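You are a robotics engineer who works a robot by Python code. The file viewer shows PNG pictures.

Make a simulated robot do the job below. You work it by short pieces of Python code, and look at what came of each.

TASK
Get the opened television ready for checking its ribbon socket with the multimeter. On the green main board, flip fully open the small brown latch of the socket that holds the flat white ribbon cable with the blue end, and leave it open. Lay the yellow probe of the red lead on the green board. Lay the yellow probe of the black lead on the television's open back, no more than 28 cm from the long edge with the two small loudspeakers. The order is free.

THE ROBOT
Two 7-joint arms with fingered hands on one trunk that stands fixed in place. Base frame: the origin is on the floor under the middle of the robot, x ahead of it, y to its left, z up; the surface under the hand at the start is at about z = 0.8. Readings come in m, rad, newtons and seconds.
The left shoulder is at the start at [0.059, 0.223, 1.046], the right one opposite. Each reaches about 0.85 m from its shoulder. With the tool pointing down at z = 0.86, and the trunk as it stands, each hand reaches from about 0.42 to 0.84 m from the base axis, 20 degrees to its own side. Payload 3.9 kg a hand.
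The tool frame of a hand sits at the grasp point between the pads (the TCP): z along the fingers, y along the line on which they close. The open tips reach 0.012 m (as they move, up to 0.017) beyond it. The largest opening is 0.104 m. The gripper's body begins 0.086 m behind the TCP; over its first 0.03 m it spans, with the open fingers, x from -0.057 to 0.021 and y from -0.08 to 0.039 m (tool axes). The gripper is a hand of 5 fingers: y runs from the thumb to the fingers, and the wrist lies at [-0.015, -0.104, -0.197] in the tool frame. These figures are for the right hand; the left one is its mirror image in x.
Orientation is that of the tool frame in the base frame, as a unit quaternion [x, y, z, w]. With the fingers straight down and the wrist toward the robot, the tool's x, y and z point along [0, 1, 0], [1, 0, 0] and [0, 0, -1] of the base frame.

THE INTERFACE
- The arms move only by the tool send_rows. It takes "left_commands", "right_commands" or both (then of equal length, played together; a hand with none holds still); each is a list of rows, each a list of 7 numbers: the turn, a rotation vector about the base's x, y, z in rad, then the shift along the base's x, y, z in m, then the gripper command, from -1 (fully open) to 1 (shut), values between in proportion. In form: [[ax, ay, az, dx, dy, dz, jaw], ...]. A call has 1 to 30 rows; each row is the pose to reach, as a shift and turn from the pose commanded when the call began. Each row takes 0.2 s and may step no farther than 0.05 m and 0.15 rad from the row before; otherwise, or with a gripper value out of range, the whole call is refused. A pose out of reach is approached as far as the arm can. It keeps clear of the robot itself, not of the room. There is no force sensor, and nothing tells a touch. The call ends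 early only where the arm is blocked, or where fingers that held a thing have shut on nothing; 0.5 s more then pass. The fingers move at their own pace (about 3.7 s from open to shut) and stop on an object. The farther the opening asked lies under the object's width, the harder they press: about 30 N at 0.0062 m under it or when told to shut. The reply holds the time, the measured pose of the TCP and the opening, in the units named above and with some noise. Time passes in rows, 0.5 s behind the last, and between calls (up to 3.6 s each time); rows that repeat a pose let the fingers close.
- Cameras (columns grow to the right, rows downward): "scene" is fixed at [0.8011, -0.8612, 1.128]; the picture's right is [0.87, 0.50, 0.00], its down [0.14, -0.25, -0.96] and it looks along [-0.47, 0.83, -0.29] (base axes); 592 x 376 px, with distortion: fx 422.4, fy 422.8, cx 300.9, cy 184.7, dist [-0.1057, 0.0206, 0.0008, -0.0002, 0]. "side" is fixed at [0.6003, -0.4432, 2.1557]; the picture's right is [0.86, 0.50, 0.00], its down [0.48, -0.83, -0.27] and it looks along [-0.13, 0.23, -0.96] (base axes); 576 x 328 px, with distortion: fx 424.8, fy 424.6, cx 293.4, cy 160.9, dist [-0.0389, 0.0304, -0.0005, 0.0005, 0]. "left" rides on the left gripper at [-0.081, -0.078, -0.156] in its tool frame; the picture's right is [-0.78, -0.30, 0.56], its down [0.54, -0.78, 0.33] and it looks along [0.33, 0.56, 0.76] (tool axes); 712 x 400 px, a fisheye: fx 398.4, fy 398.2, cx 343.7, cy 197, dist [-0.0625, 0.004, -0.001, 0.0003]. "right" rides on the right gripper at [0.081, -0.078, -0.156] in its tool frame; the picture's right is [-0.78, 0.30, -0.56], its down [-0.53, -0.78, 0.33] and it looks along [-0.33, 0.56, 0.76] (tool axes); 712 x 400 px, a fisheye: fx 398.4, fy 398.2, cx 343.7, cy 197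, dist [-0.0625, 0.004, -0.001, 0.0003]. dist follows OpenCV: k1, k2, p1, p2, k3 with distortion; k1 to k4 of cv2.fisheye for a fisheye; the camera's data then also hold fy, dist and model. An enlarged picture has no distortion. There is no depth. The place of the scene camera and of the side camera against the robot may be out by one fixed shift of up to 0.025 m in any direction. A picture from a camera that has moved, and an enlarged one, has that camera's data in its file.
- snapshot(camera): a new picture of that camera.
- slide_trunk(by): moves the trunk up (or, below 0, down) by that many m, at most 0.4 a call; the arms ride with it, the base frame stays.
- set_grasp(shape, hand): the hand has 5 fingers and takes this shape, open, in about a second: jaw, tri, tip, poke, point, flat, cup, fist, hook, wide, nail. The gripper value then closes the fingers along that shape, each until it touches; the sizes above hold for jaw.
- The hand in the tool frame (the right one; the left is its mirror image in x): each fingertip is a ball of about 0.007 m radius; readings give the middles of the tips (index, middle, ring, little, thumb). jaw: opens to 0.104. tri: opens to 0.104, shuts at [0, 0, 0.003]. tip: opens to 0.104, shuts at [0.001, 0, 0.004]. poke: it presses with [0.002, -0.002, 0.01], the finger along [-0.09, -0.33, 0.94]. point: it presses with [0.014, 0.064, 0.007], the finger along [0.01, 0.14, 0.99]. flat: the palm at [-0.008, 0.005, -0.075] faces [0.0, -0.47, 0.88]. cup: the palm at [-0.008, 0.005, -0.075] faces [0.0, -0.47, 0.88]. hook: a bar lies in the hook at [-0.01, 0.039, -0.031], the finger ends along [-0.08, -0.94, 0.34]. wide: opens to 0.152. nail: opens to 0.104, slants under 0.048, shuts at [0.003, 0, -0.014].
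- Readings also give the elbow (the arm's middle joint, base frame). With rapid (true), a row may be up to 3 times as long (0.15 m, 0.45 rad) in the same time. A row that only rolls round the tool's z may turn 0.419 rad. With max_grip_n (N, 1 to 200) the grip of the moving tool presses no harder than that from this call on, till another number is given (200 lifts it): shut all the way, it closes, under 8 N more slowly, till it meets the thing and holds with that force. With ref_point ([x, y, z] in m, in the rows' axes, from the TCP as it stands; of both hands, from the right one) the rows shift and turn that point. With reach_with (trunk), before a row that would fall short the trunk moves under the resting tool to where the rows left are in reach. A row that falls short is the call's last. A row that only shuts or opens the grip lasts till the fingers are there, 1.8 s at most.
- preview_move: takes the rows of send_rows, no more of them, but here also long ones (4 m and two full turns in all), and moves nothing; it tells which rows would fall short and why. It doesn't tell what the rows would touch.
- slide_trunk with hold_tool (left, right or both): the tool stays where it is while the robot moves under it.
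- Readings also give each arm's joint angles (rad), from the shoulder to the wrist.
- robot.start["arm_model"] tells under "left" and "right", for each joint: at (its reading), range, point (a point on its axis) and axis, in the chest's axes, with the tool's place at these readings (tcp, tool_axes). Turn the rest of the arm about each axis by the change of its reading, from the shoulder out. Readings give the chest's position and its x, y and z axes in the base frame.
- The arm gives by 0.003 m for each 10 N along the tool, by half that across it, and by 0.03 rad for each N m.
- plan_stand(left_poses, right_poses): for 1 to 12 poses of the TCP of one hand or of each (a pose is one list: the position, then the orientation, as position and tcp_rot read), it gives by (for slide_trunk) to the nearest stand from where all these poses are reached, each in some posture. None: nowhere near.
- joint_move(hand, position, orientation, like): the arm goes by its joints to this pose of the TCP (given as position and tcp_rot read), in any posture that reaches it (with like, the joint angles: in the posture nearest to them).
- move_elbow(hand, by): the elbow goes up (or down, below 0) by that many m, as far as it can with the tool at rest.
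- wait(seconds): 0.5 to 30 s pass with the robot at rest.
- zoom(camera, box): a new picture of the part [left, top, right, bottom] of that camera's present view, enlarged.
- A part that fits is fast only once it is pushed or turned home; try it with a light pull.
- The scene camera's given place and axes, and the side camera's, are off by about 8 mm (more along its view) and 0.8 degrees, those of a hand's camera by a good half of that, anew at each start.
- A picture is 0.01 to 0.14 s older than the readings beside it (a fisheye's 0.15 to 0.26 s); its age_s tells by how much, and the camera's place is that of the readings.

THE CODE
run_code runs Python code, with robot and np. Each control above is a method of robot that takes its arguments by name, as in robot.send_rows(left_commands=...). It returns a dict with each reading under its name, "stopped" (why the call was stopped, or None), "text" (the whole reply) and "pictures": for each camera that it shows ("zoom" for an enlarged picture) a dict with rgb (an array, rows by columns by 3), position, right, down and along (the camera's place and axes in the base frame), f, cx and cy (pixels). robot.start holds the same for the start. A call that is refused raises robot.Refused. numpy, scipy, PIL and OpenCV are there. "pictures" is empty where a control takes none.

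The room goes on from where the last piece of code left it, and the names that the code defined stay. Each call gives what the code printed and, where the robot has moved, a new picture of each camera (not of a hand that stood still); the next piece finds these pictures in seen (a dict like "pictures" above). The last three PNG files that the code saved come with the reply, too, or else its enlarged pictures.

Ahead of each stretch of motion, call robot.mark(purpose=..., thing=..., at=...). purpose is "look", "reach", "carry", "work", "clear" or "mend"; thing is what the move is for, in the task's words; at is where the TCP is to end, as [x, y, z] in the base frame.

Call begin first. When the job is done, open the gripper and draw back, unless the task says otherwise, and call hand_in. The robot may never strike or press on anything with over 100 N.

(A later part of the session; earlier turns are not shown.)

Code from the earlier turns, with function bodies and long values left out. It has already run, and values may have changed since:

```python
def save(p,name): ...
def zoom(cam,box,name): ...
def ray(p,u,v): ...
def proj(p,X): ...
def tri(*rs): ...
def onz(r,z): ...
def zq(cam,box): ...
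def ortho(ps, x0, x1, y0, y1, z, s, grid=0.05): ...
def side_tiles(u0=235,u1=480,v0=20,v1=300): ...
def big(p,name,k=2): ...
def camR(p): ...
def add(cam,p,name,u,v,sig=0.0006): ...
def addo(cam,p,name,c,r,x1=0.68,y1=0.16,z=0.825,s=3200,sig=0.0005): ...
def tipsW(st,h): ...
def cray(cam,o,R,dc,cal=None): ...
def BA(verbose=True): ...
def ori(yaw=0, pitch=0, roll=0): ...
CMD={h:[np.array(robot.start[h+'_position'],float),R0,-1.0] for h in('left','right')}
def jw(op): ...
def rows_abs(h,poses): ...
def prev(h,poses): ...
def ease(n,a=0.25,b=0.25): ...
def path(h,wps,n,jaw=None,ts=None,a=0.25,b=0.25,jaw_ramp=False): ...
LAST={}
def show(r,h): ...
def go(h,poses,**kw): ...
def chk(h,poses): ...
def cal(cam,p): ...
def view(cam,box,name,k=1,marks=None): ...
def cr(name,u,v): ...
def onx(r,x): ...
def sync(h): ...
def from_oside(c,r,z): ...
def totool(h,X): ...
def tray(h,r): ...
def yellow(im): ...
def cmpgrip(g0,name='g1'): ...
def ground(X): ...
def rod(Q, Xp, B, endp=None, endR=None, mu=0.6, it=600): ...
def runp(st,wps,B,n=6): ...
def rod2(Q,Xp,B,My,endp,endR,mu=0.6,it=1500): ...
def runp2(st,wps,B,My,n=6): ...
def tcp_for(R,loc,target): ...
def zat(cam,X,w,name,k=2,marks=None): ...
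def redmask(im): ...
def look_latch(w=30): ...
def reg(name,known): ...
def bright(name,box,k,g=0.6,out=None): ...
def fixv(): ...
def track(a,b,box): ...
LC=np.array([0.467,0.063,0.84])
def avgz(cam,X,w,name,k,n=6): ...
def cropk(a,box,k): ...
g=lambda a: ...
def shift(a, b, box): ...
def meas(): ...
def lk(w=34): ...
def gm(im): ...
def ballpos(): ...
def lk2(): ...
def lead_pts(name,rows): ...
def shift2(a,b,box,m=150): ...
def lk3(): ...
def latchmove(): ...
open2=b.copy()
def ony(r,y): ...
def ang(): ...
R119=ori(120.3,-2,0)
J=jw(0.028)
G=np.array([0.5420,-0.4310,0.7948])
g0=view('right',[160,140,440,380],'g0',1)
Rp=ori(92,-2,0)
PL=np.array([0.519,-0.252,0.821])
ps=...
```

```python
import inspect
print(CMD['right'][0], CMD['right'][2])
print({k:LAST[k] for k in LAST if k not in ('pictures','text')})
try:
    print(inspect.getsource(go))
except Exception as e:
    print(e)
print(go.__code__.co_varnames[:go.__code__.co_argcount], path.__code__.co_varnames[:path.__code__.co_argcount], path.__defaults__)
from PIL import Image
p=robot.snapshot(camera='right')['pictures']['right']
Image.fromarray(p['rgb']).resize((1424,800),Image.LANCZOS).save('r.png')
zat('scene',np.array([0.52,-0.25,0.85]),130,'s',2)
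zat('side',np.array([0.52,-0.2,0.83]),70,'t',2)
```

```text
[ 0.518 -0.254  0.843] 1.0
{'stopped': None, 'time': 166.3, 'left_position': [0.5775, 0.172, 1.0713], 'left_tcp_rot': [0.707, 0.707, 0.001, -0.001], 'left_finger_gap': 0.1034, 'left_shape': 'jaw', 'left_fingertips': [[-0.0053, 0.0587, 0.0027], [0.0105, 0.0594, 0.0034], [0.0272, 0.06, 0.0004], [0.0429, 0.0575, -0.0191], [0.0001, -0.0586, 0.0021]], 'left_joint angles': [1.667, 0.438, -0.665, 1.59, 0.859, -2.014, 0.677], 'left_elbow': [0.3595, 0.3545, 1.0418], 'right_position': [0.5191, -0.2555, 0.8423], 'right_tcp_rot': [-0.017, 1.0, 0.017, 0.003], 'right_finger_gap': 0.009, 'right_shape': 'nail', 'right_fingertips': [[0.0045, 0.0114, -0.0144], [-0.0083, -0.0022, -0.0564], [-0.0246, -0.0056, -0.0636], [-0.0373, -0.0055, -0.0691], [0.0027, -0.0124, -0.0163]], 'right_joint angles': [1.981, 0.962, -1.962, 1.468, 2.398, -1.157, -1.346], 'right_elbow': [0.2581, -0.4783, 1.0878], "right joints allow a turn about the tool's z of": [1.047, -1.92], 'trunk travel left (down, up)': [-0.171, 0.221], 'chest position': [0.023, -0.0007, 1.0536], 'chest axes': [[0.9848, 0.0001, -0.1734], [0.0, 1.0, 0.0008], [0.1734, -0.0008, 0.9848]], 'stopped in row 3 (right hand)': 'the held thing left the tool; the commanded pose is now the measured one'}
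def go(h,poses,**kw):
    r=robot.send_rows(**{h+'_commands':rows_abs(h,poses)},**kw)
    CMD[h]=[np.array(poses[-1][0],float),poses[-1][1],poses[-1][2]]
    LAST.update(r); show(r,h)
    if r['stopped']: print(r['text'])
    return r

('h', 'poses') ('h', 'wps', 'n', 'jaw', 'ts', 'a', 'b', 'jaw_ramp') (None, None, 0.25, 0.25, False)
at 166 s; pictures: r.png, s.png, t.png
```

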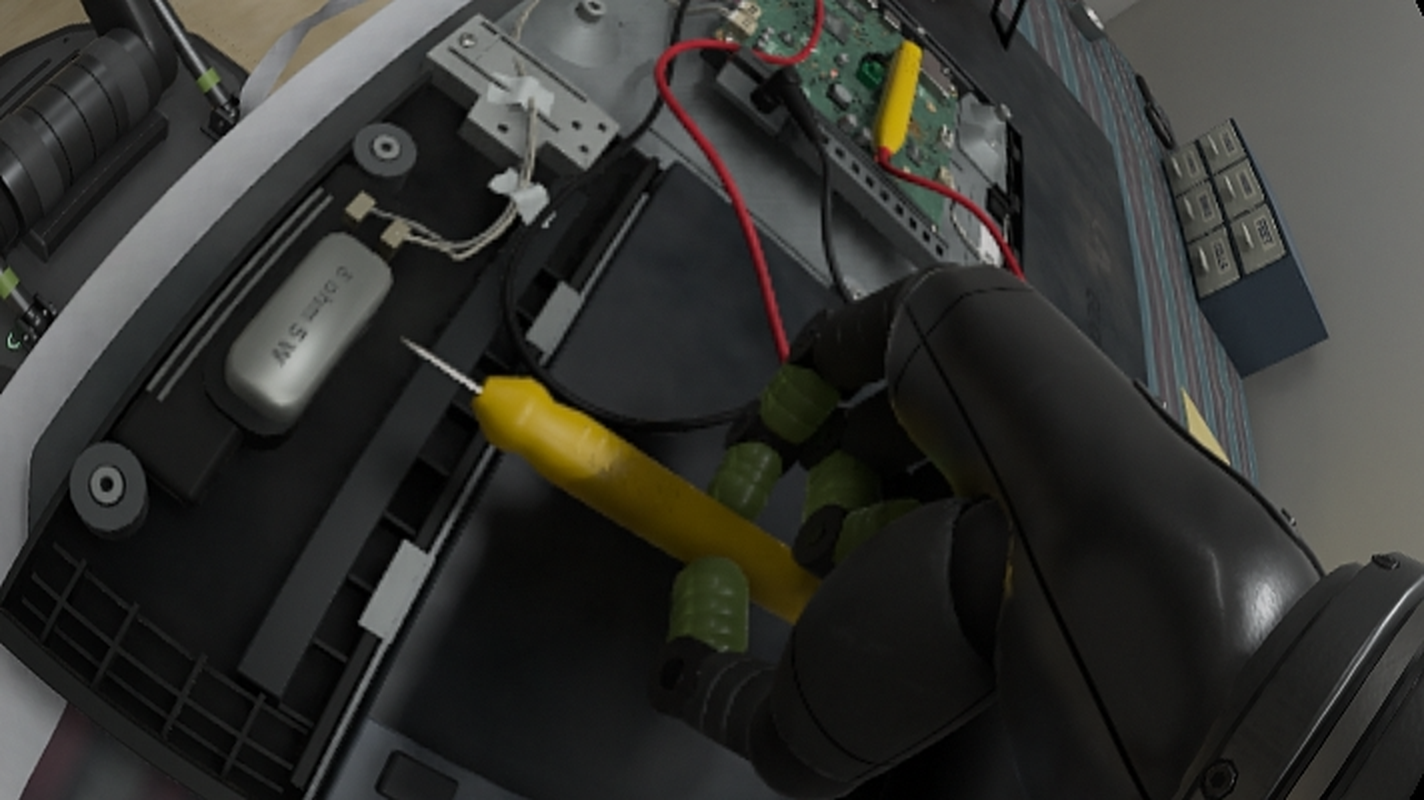

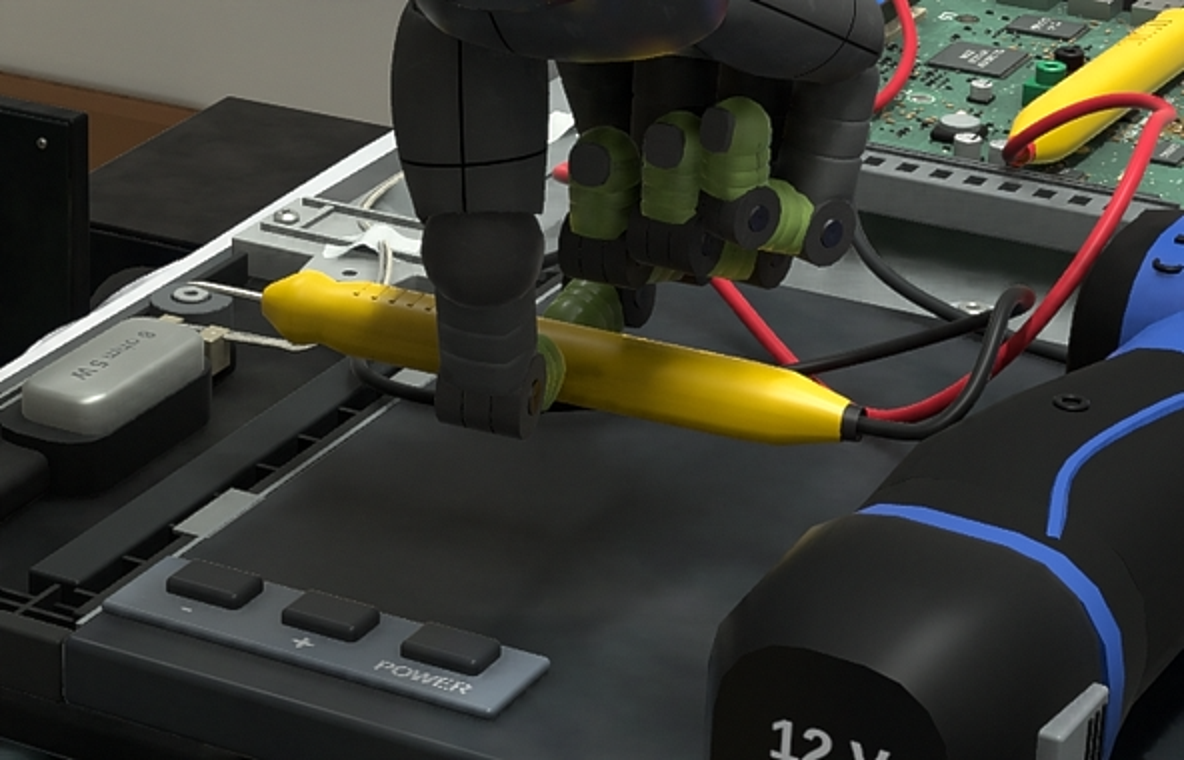

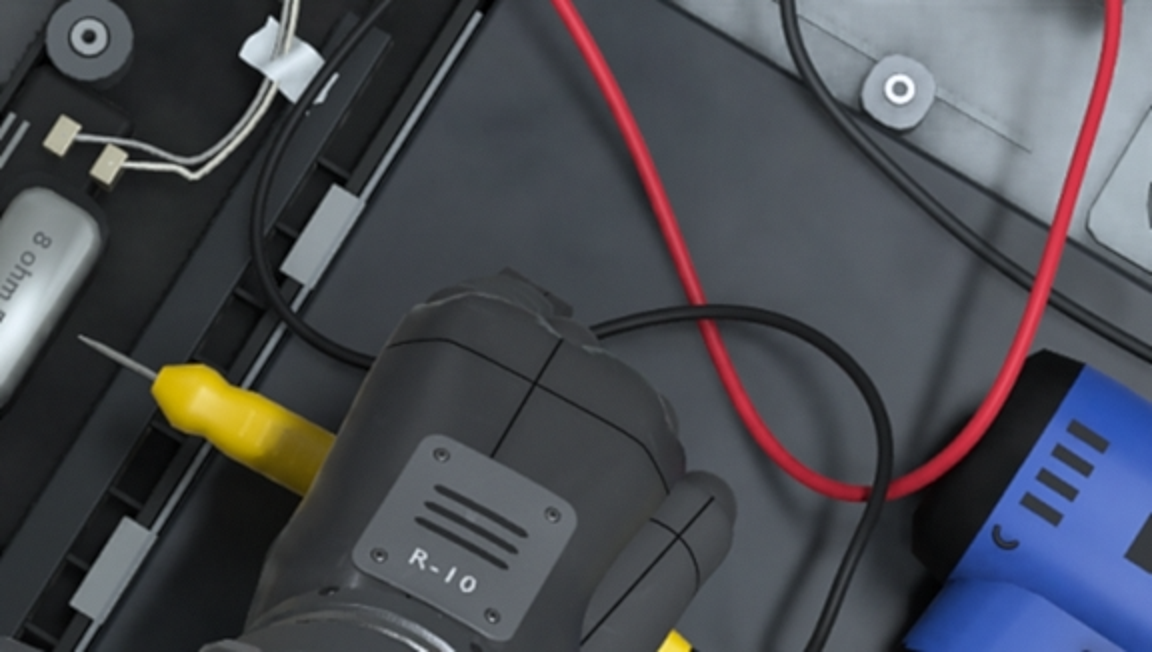

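```python
o=ortho([cal('side',p) for p in side_tiles(230,480,20,300)],0.30,0.90,-0.50,0.45,0.826,1500)
print(type(o))
p=robot.snapshot(camera='side')['pictures']['side']
Image.fromarray(p['rgb']).resize((1440,820),Image.LANCZOS).save('side.png')
try:
    Image.fromarray(o).save('o.png')
except Exception as e: print(e)
```

```text
<class 'numpy.ndarray'>
at 166 s; pictures: side.png, o.png
```

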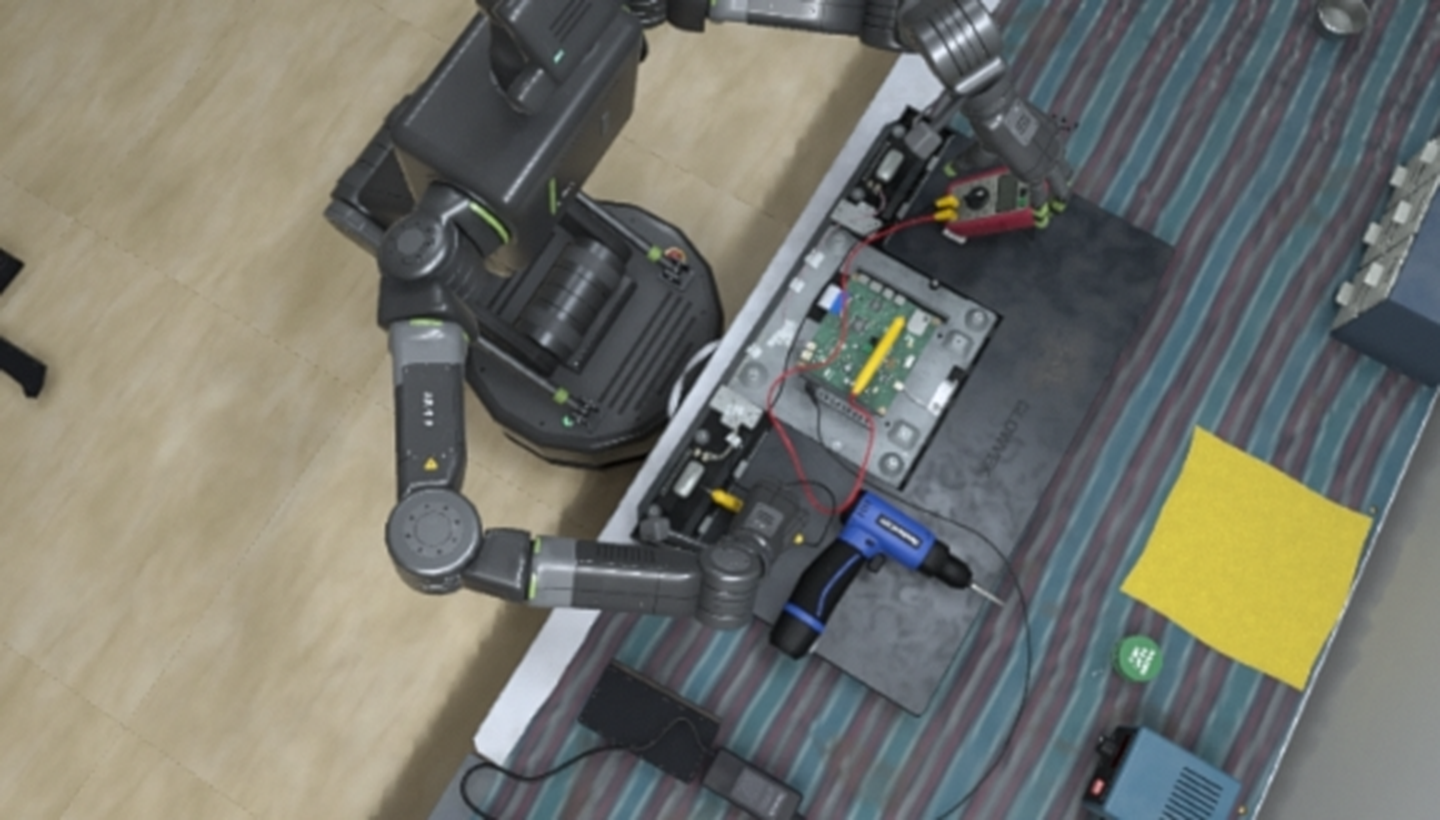

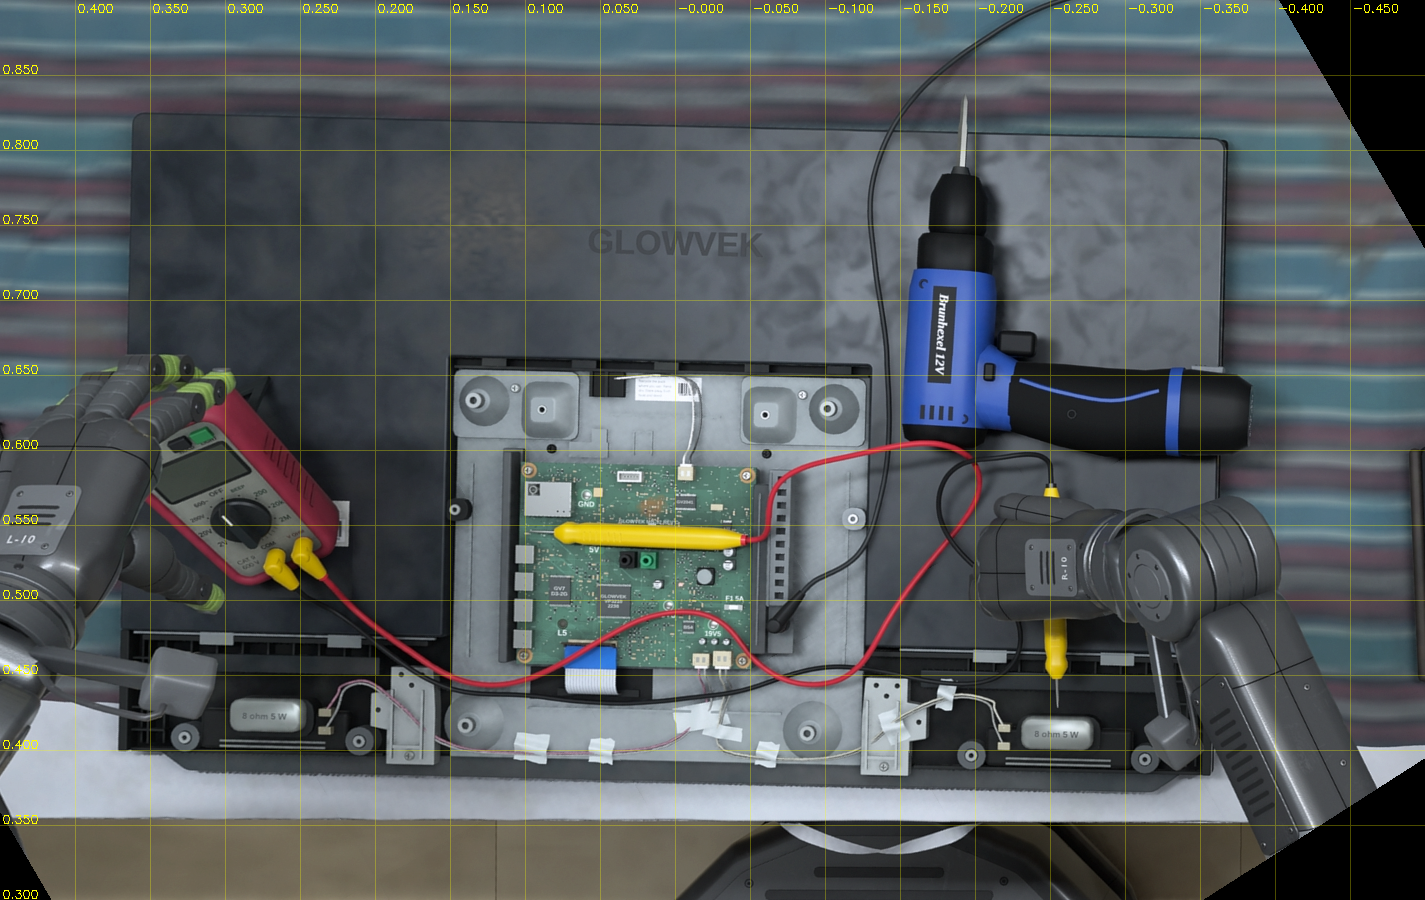

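```python
PL=np.array([0.519,-0.253,0.8225])
robot.mark(purpose='carry',thing='yellow probe of the black lead',at=PL.tolist())
ps=path('right',[(PL,Rp)],5)
print([np.round(p[0],4).tolist() for p in ps],[p[2] for p in ps])
r=go('right',ps)
print(tipsW(LAST,'right'))
print(cmpgrip(g0))
p=robot.snapshot(camera='right')['pictures']['right']
Image.fromarray(p['rgb']).resize((1424,800),Image.LANCZOS).save('r.png')
zat('scene',np.array([0.52,-0.25,0.84]),110,'s',2)
```

```text
[[0.5181, -0.2539, 0.8408], [0.5184, -0.2536, 0.8355], [0.5186, -0.2534, 0.83], [0.5189, -0.2531, 0.8247], [0.519, -0.253, 0.8225]] [1.0, 1.0, 1.0, 1.0, 1.0]
t 168.2 stopped None
right pos [0.5207, -0.2533, 0.822] cmd [ 0.519  -0.253   0.8225] rot err deg [-0.0455 -0.3805  0.0558] gap 0.0089
tips tool [[0.0035, 0.0108, -0.0135], [-0.0083, -0.0022, -0.0564], [-0.0246, -0.0056, -0.0636], [-0.0373, -0.0055, -0.0691], [0.0022, -0.0132, -0.0148]]
tips base
 [[ 0.5167 -0.2431  0.8358]
 [ 0.5288 -0.2571  0.8783]
 [ 0.5451 -0.2602  0.8855]
 [ 0.5578 -0.2598  0.8911]
 [ 0.5189 -0.2671  0.8363]]
joints [1.97, 0.951, -1.995, 1.463, 2.412, -1.119, -1.377] elbow [0.2645, -0.4788, 1.0817] chest [0.0245, -0.0001, 1.049]
[[ 0.5167 -0.2431  0.8358]
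 [ 0.5288 -0.2571  0.8783]
 [ 0.5451 -0.2602  0.8855]
 [ 0.5578 -0.2598  0.8911]
 [ 0.5189 -0.2671  0.8363]]
{'position': array([ 0.4401, -0.3389,  0.9741]), 'right': array([0.762 , 0.3039, 0.5719]), 'down': array([ 0.5636, -0.746 , -0.3547]), 'along': array([ 0.3189,  0.5926, -0.7398]), 'f': 855.9, 'cx': 479.4, 'cy': 184.5, 'age_s': 0.19, 'rgb': array([[[120, 120, 116],
        [128, 130, 125],
        [128, 131, 125],
        ...,
        [135, 141, 141],
        [132, 138, 138],
        [129, 135, 135]],

       [[128, 130, 125],
        [130, 132, 126],
        [130, 132, 125],
        ...,
        [133, 139, 138],
        [130, 136, 135],
        [129, 135, 134]],

       [[127, 130, 123],
        [132, 133, 127],
        [132, 134, 128],
        ...,
        [136, 141, 140],
        [132, 137, 137],
        [131, 136, 136]],

       ...,

       [[132, 135, 136],
        [132, 136, 137],
        [128, 132, 131],
        ...,
        [ 35,  40,  41],
        [ 28,  32,  33],
        [ 28,  32,  33]],

       [[134, 137, 138],
        [132, 135, 136],
        [131, 134, 133],
        ...,
        [ 35,  39,  41],
        [ 26,  29,  31],
        [ 27,  30,  31]],

       [[134, 137, 138],
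        [130, 133, 134],
        [143, 145, 146],
        ...,
        [ 38,  40,  43],
        [ 32,  34,  36],
        [ 27,  29,  30]]], shape=(712, 712, 3), dtype=uint8), 'cam': 'right'}
at 168 s; pictures: scene, right, side, g1.png, r.png, s.png
```

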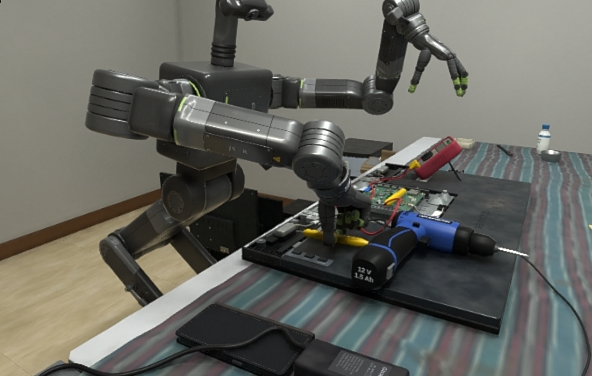

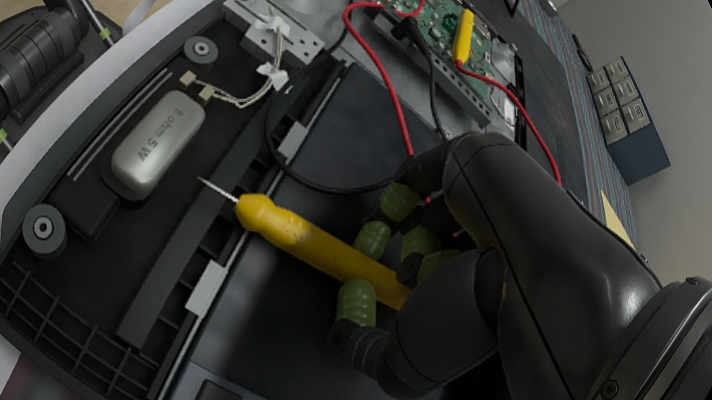

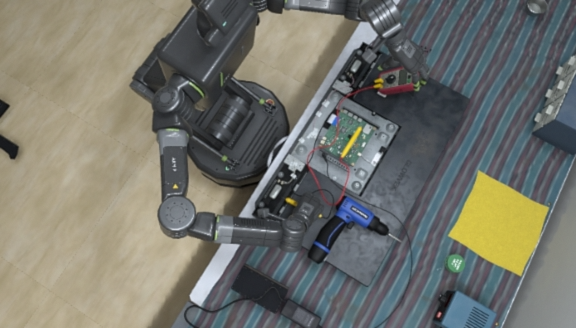

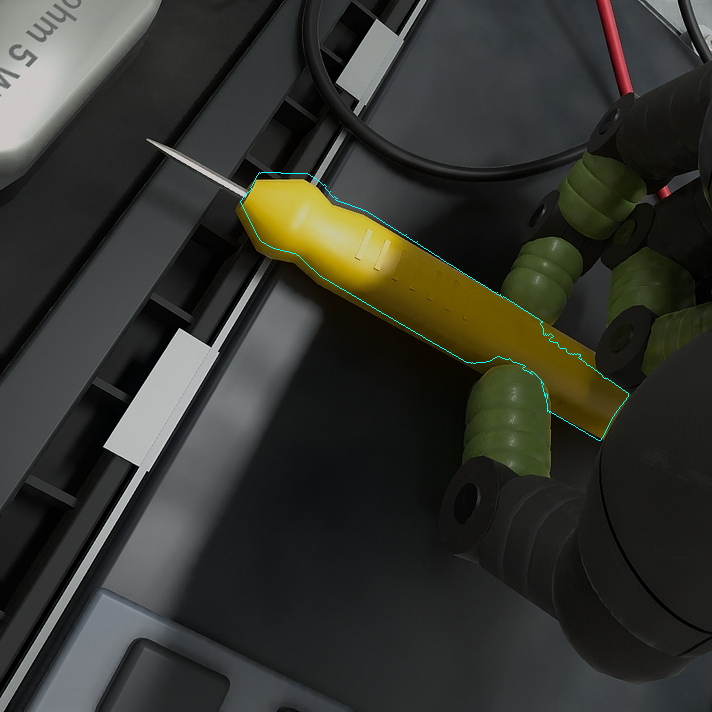

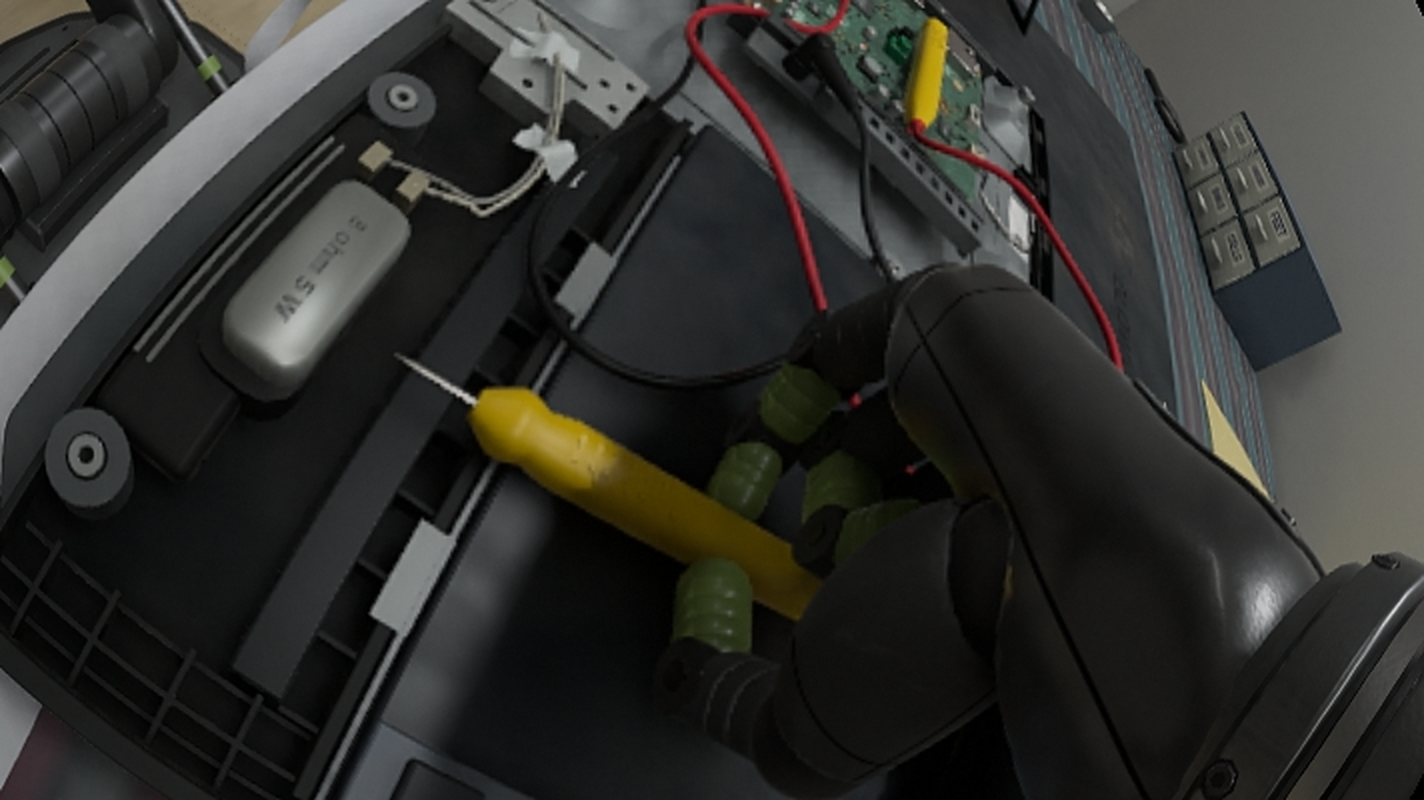

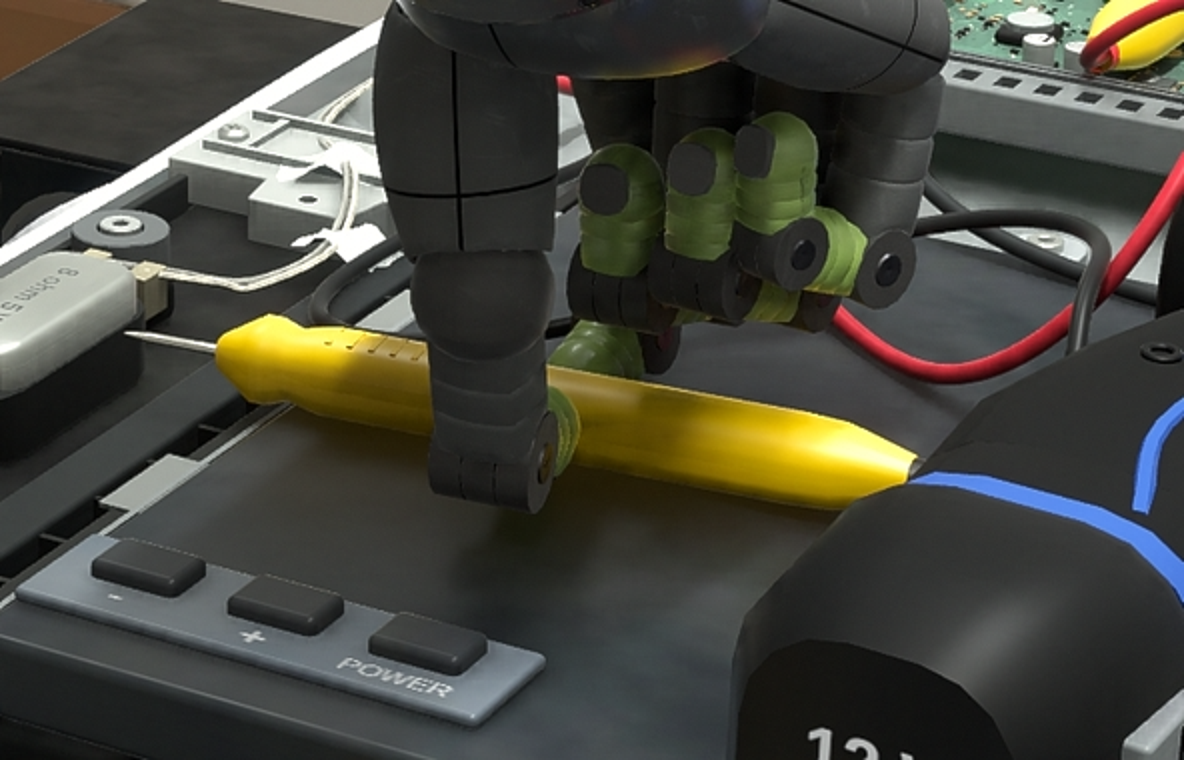

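```python
PL2=np.array([0.519,-0.253,0.8215])
robot.mark(purpose='clear',thing='yellow probe of the black lead',at=PL2.tolist())
r=go('right',[(PL2,Rp,1.0),(PL2,Rp,jw(0.025)),(PL2,Rp,jw(0.025))])
g2=cmpgrip(g0)
p=robot.snapshot(camera='right')['pictures']['right']
Image.fromarray(p['rgb']).resize((1424,800),Image.LANCZOS).save('r.png')
_=zat('scene',np.array([0.52,-0.25,0.84]),110,'s',2)
```

```text
t 170.1 stopped None
right pos [0.5203, -0.2536, 0.8202] cmd [ 0.519  -0.253   0.8215] rot err deg [-0.0455 -0.3805  0.0558] gap 0.0251
tips tool [[0.0026, 0.02, -0.0144], [-0.0083, -0.0032, -0.0481], [-0.0244, -0.0058, -0.0563], [-0.036, -0.0077, -0.0628], [0.0014, -0.0197, -0.0148]]
tips base
 [[ 0.5169 -0.2342  0.8353]
 [ 0.5285 -0.2581  0.8682]
 [ 0.5446 -0.2604  0.8764]
 [ 0.5562 -0.2621  0.8829]
 [ 0.5195 -0.2738  0.8343]]
joints [1.965, 0.951, -1.993, 1.463, 2.41, -1.117, -1.379] elbow [0.2623, -0.4781, 1.0826] chest [0.0242, -0.0001, 1.0491]
at 170 s; pictures: scene, right, side, g1.png, r.png, s.png
```

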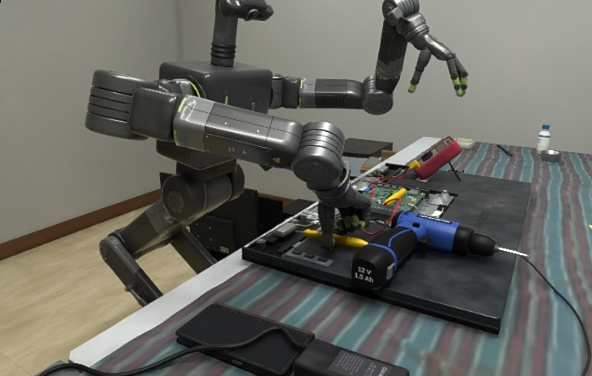

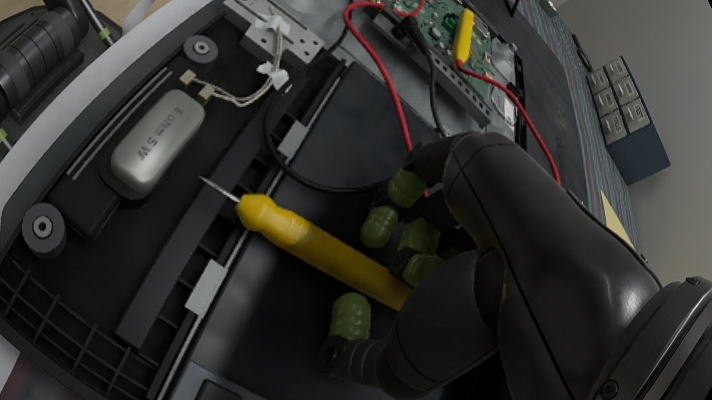

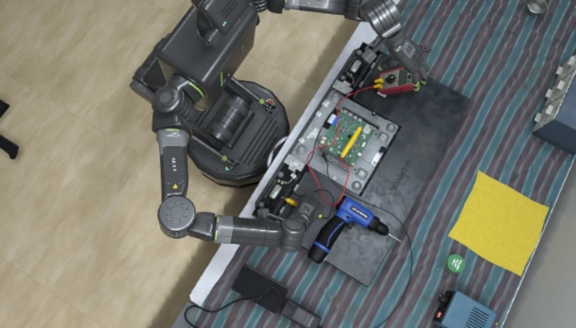

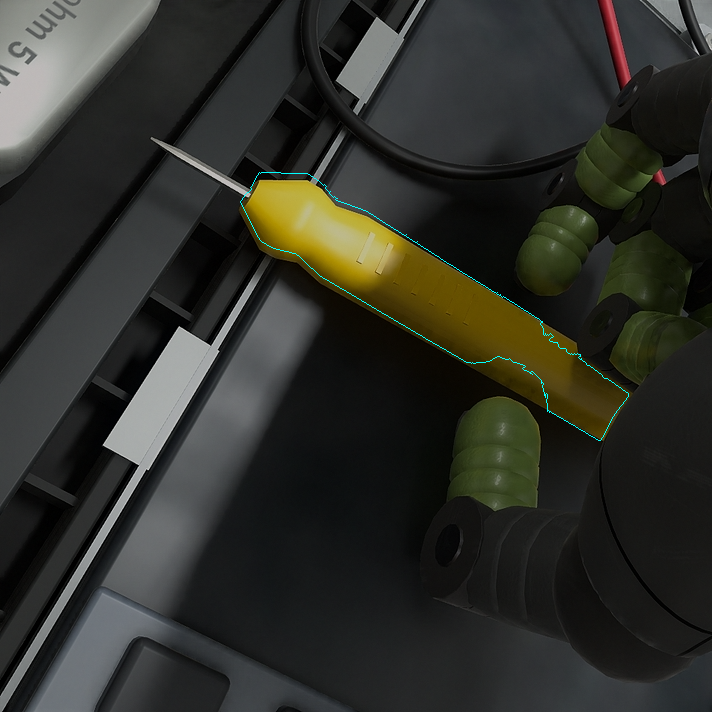

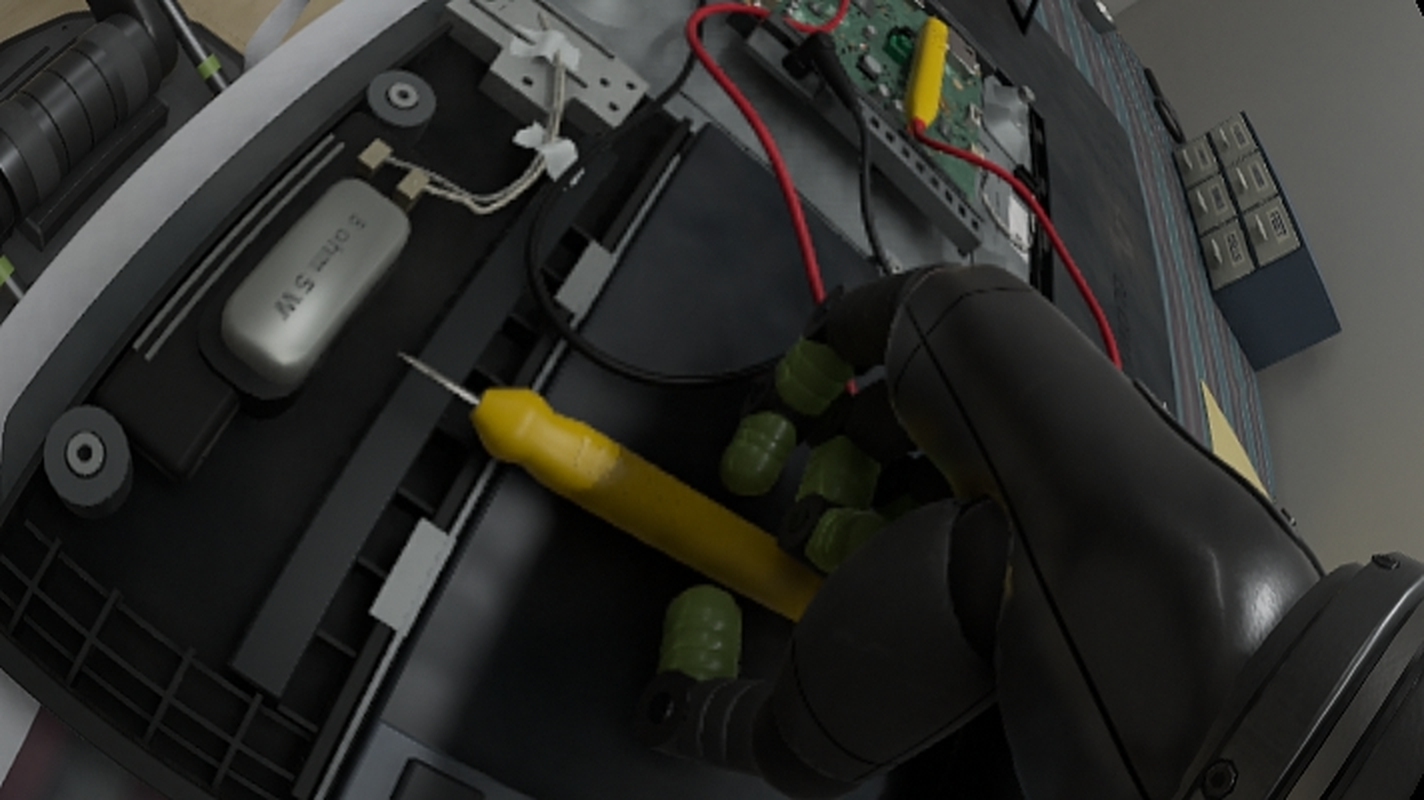

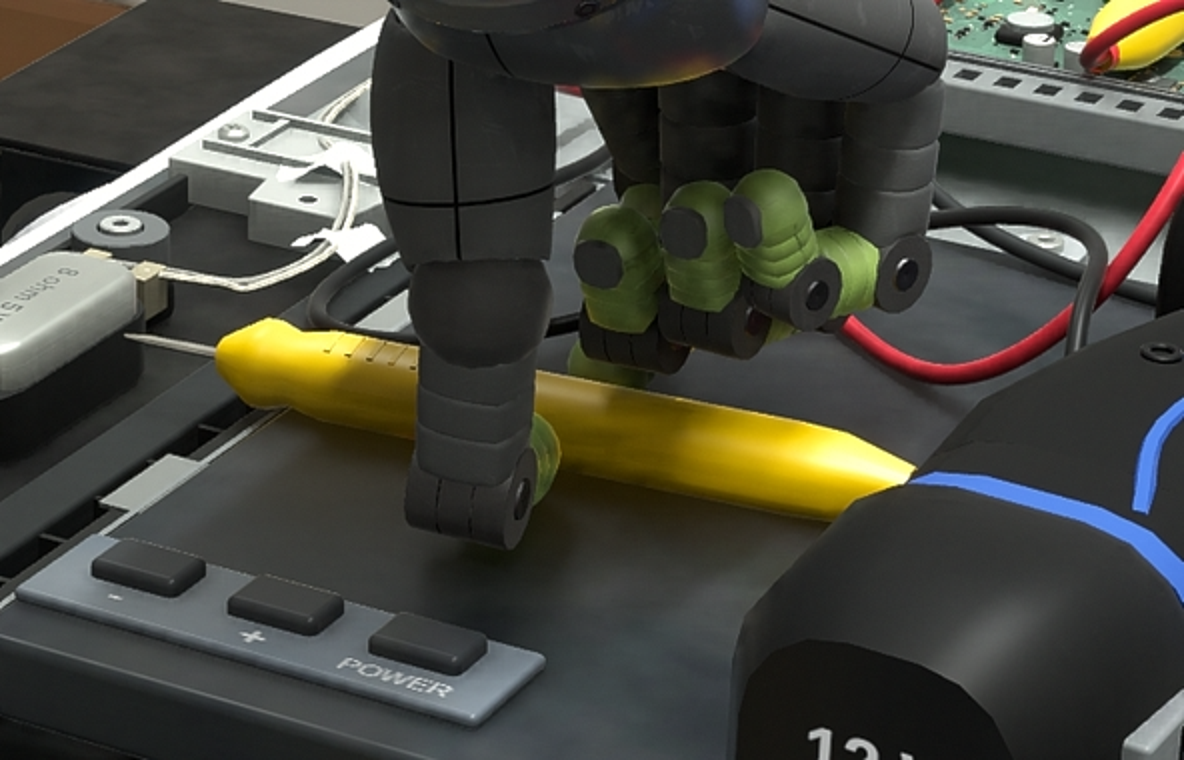

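```python
END=np.array([0.505,-0.265,0.99])
zs=[0.8245,0.831,0.841,0.854,0.870,0.888,0.906,0.924,0.941,0.956,0.969,0.979,0.986,0.99]
ps=[]
for i,z in enumerate(zs):
    s=np.clip((z-0.86)/(0.99-0.86),0,1)
    P=np.array([*(PL2[:2]+(END[:2]-PL2[:2])*s),z])
    j=jw(0.025) if z<0.865 else max(-1.0,jw(0.025)+(-1-jw(0.025))*(i-3)/8)
    ps.append((P,Rp,j))
print([round(p[2],2) for p in ps])
print(prev('right',ps))
```

```text
[0.52, 0.52, 0.52, 0.52, 0.33, 0.14, -0.05, -0.24, -0.43, -0.62, -0.81, -1.0, -1.0, -1.0]
every row is in reach
right fingertips at the last pose, as now bent (base frame): [[0.503, -0.246, 1.004], [0.514, -0.27, 1.037], [0.531, -0.272, 1.045], [0.542, -0.274, 1.051], [0.505, -0.286, 1.004]]
None
at 170 s; pictures: scene, side
```

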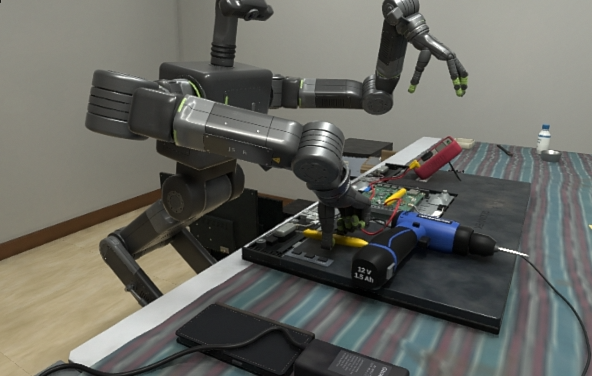

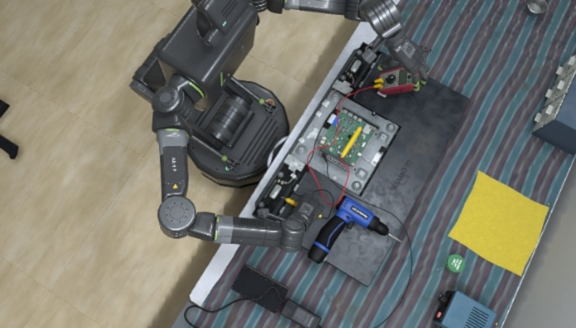

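```python
robot.mark(purpose='clear',thing='yellow probe of the black lead',at=END.tolist())
r=go('right',ps)
o=ortho([cal('side',p) for p in side_tiles(230,480,20,300)],0.30,0.90,-0.50,0.45,0.826,1500)
Image.fromarray(o).save('o.png')
_=zat('scene',np.array([0.52,-0.25,0.84]),110,'s',2)
b=avgz('scene',LC+[0,0,0.004],28,'cl',2,3)['rgb']; print(shift(open2,b,(520,470,565,510)))
```

```text
t 173.3 stopped None
right pos [0.5061, -0.2658, 0.9904] cmd [ 0.505 -0.265  0.99 ] rot err deg [-0.166  -0.0389  0.0618] gap 0.0952
tips tool [[0.0004, 0.0574, 0.0025], [-0.0083, -0.0032, -0.0481], [-0.0246, -0.0071, -0.0547], [-0.036, -0.0077, -0.0628], [0.0013, -0.0587, 0.0015]]
tips base
 [[ 0.5036 -0.2084  0.9897]
 [ 0.5145 -0.2702  1.0384]
 [ 0.531  -0.2738  1.0449]
 [ 0.5424 -0.2742  1.0529]
 [ 0.5069 -0.3244  0.987 ]]
joints [2.248, 0.955, -1.895, 1.405, 2.461, -1.442, -1.182] elbow [0.2413, -0.4788, 1.1399] chest [0.0218, 0.0, 1.0517]
[0.14 0.16 0.99]
at 179 s; pictures: scene, right, side, o.png, s.png, cl.png
```

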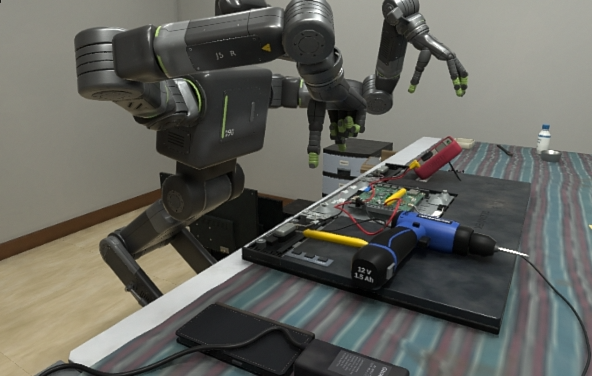

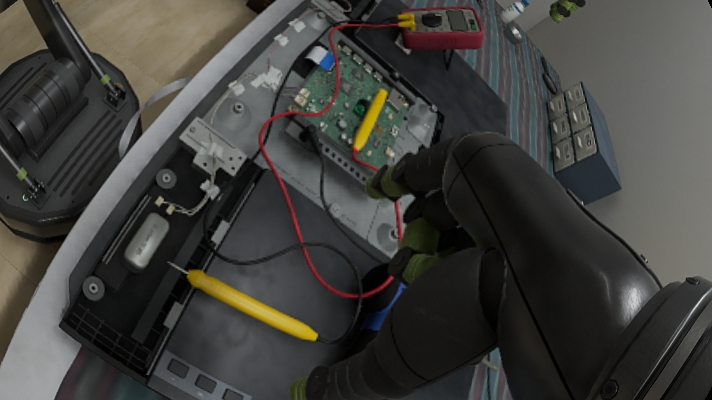

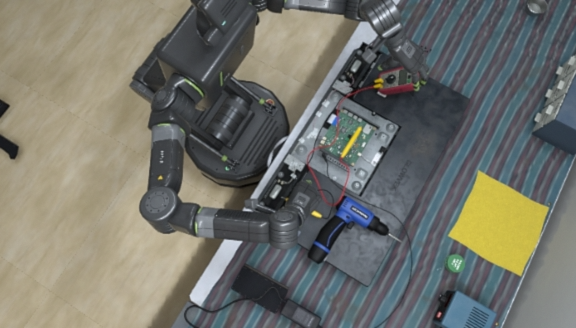

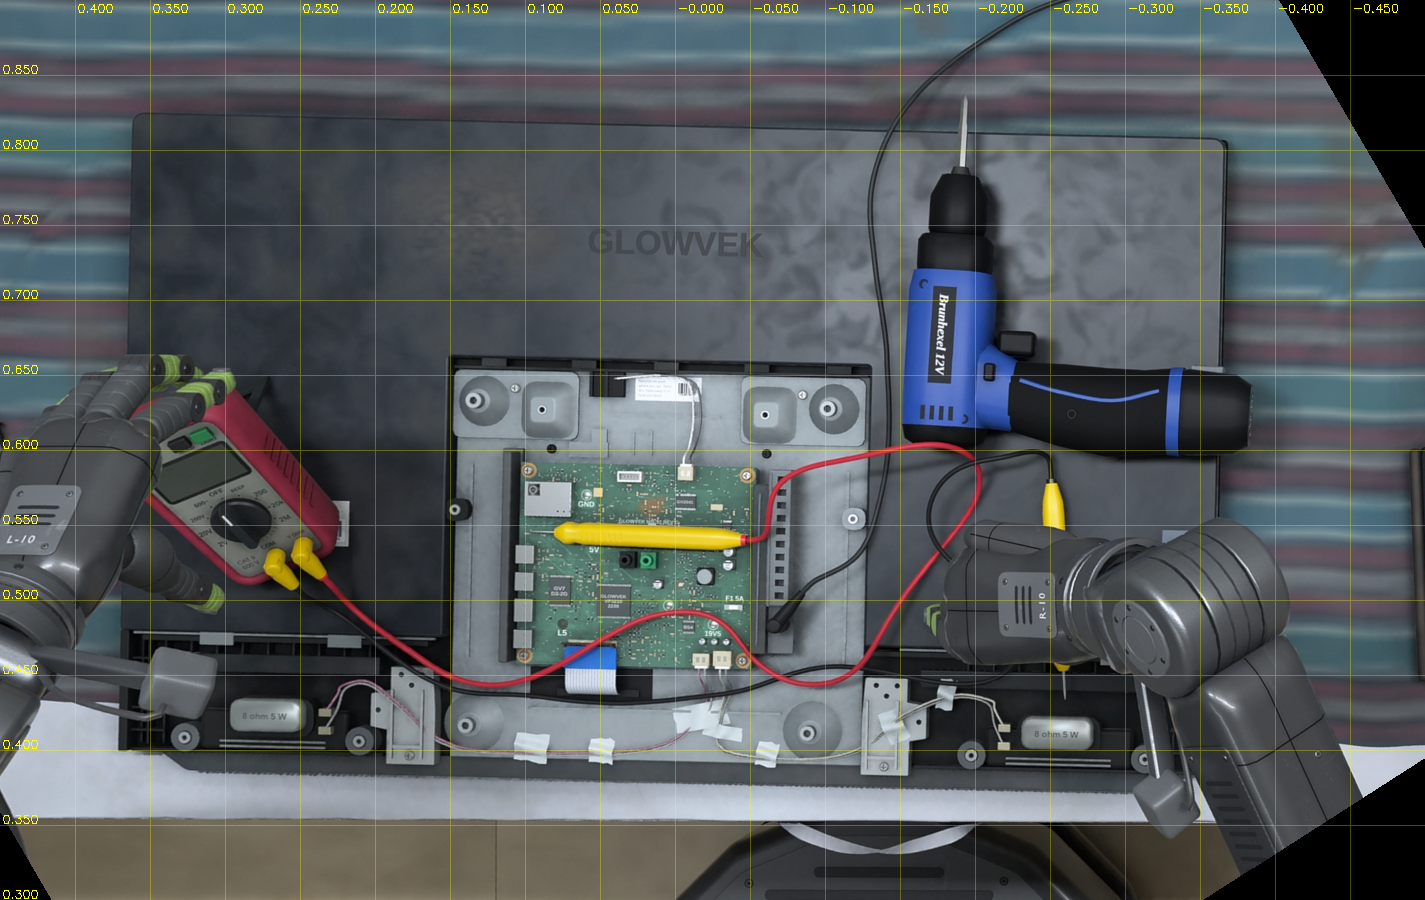

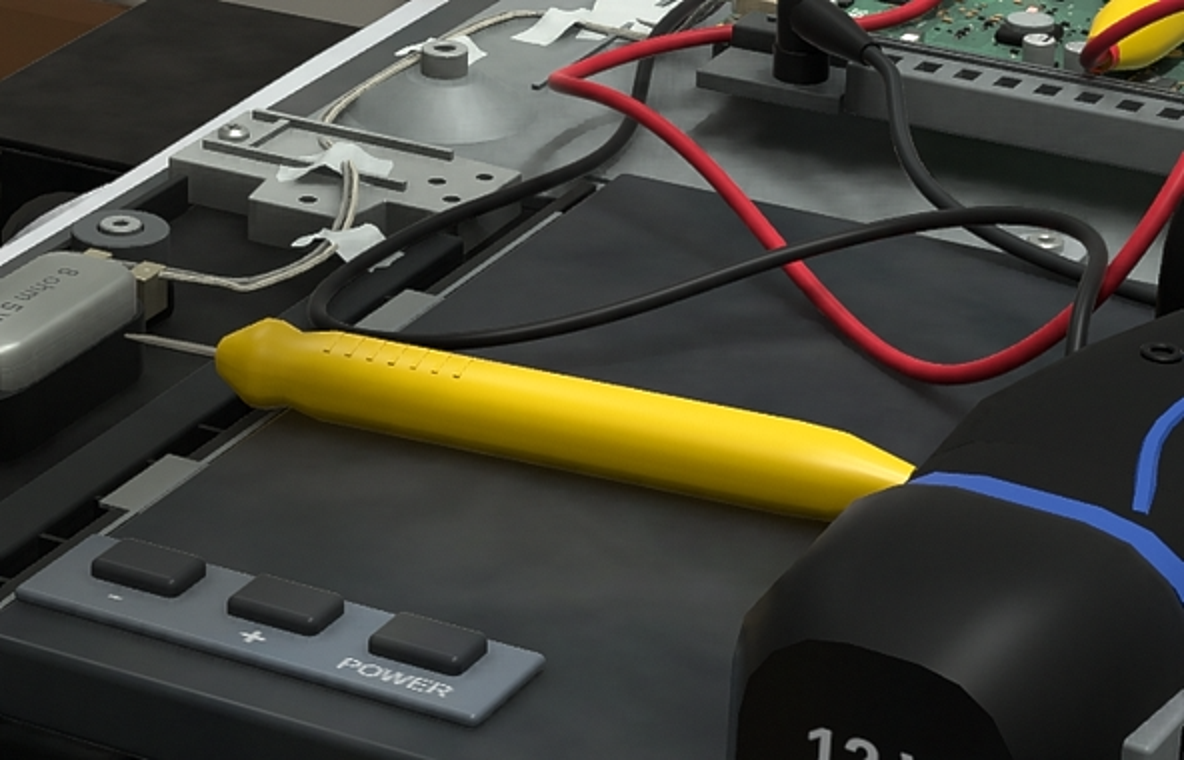

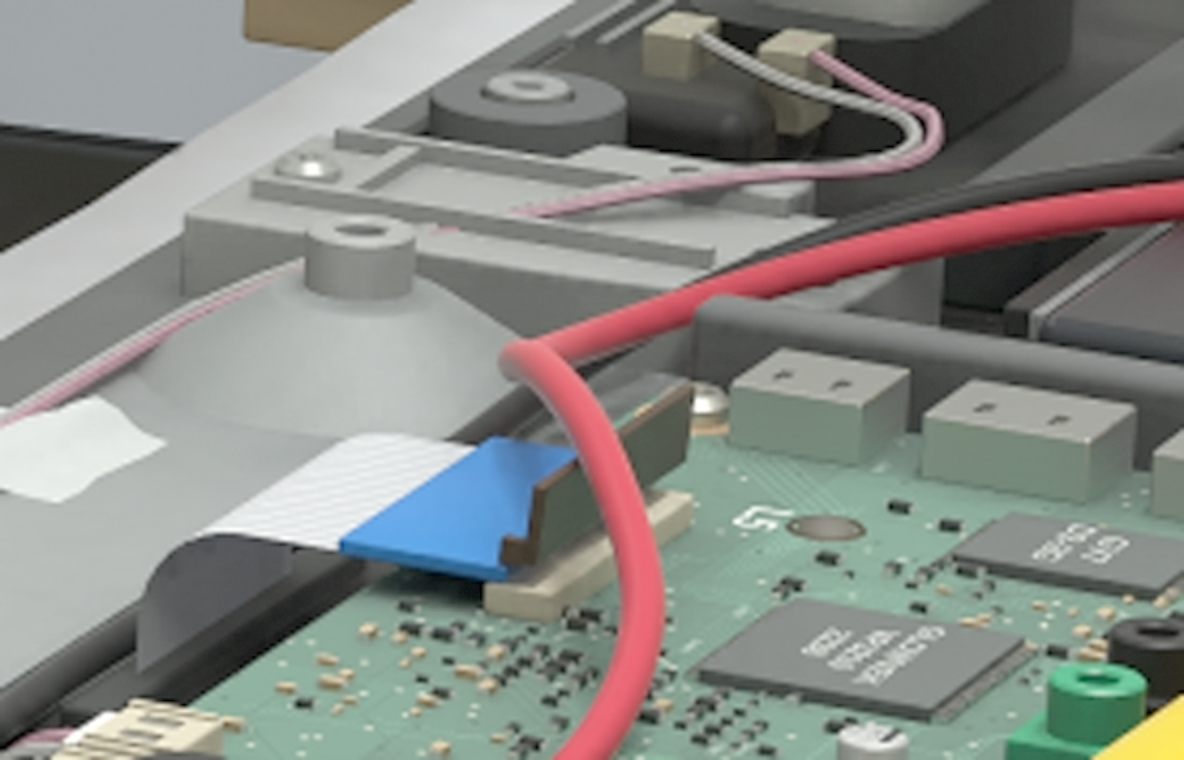

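```python
a=robot.start['pictures']
s1=robot.snapshot(camera='side'); s2=robot.snapshot(camera='scene')
print({k:s2[k] for k in s2 if 'gap' in k or k=='time'})
top=np.hstack([a['side']['rgb'],s1['pictures']['side']['rgb']]); bot=np.hstack([a['scene']['rgb'][:,:576],s2['pictures']['scene']['rgb'][:,:576]])
Image.fromarray(np.vstack([top,bot])).resize((1498,915),Image.LANCZOS).save('cmp.png')
_=zat('scene',np.array([0.545,0.02,0.85]),60,'s',2)
z=robot.zoom(camera='right',box=[270,20,450,200])['pictures']['zoom']
Image.fromarray(z['rgb']).resize((1000,1000),Image.LANCZOS).save('r.png')
```

```text
{}
at 182 s; pictures: cmp.png, s.png, r.png
```

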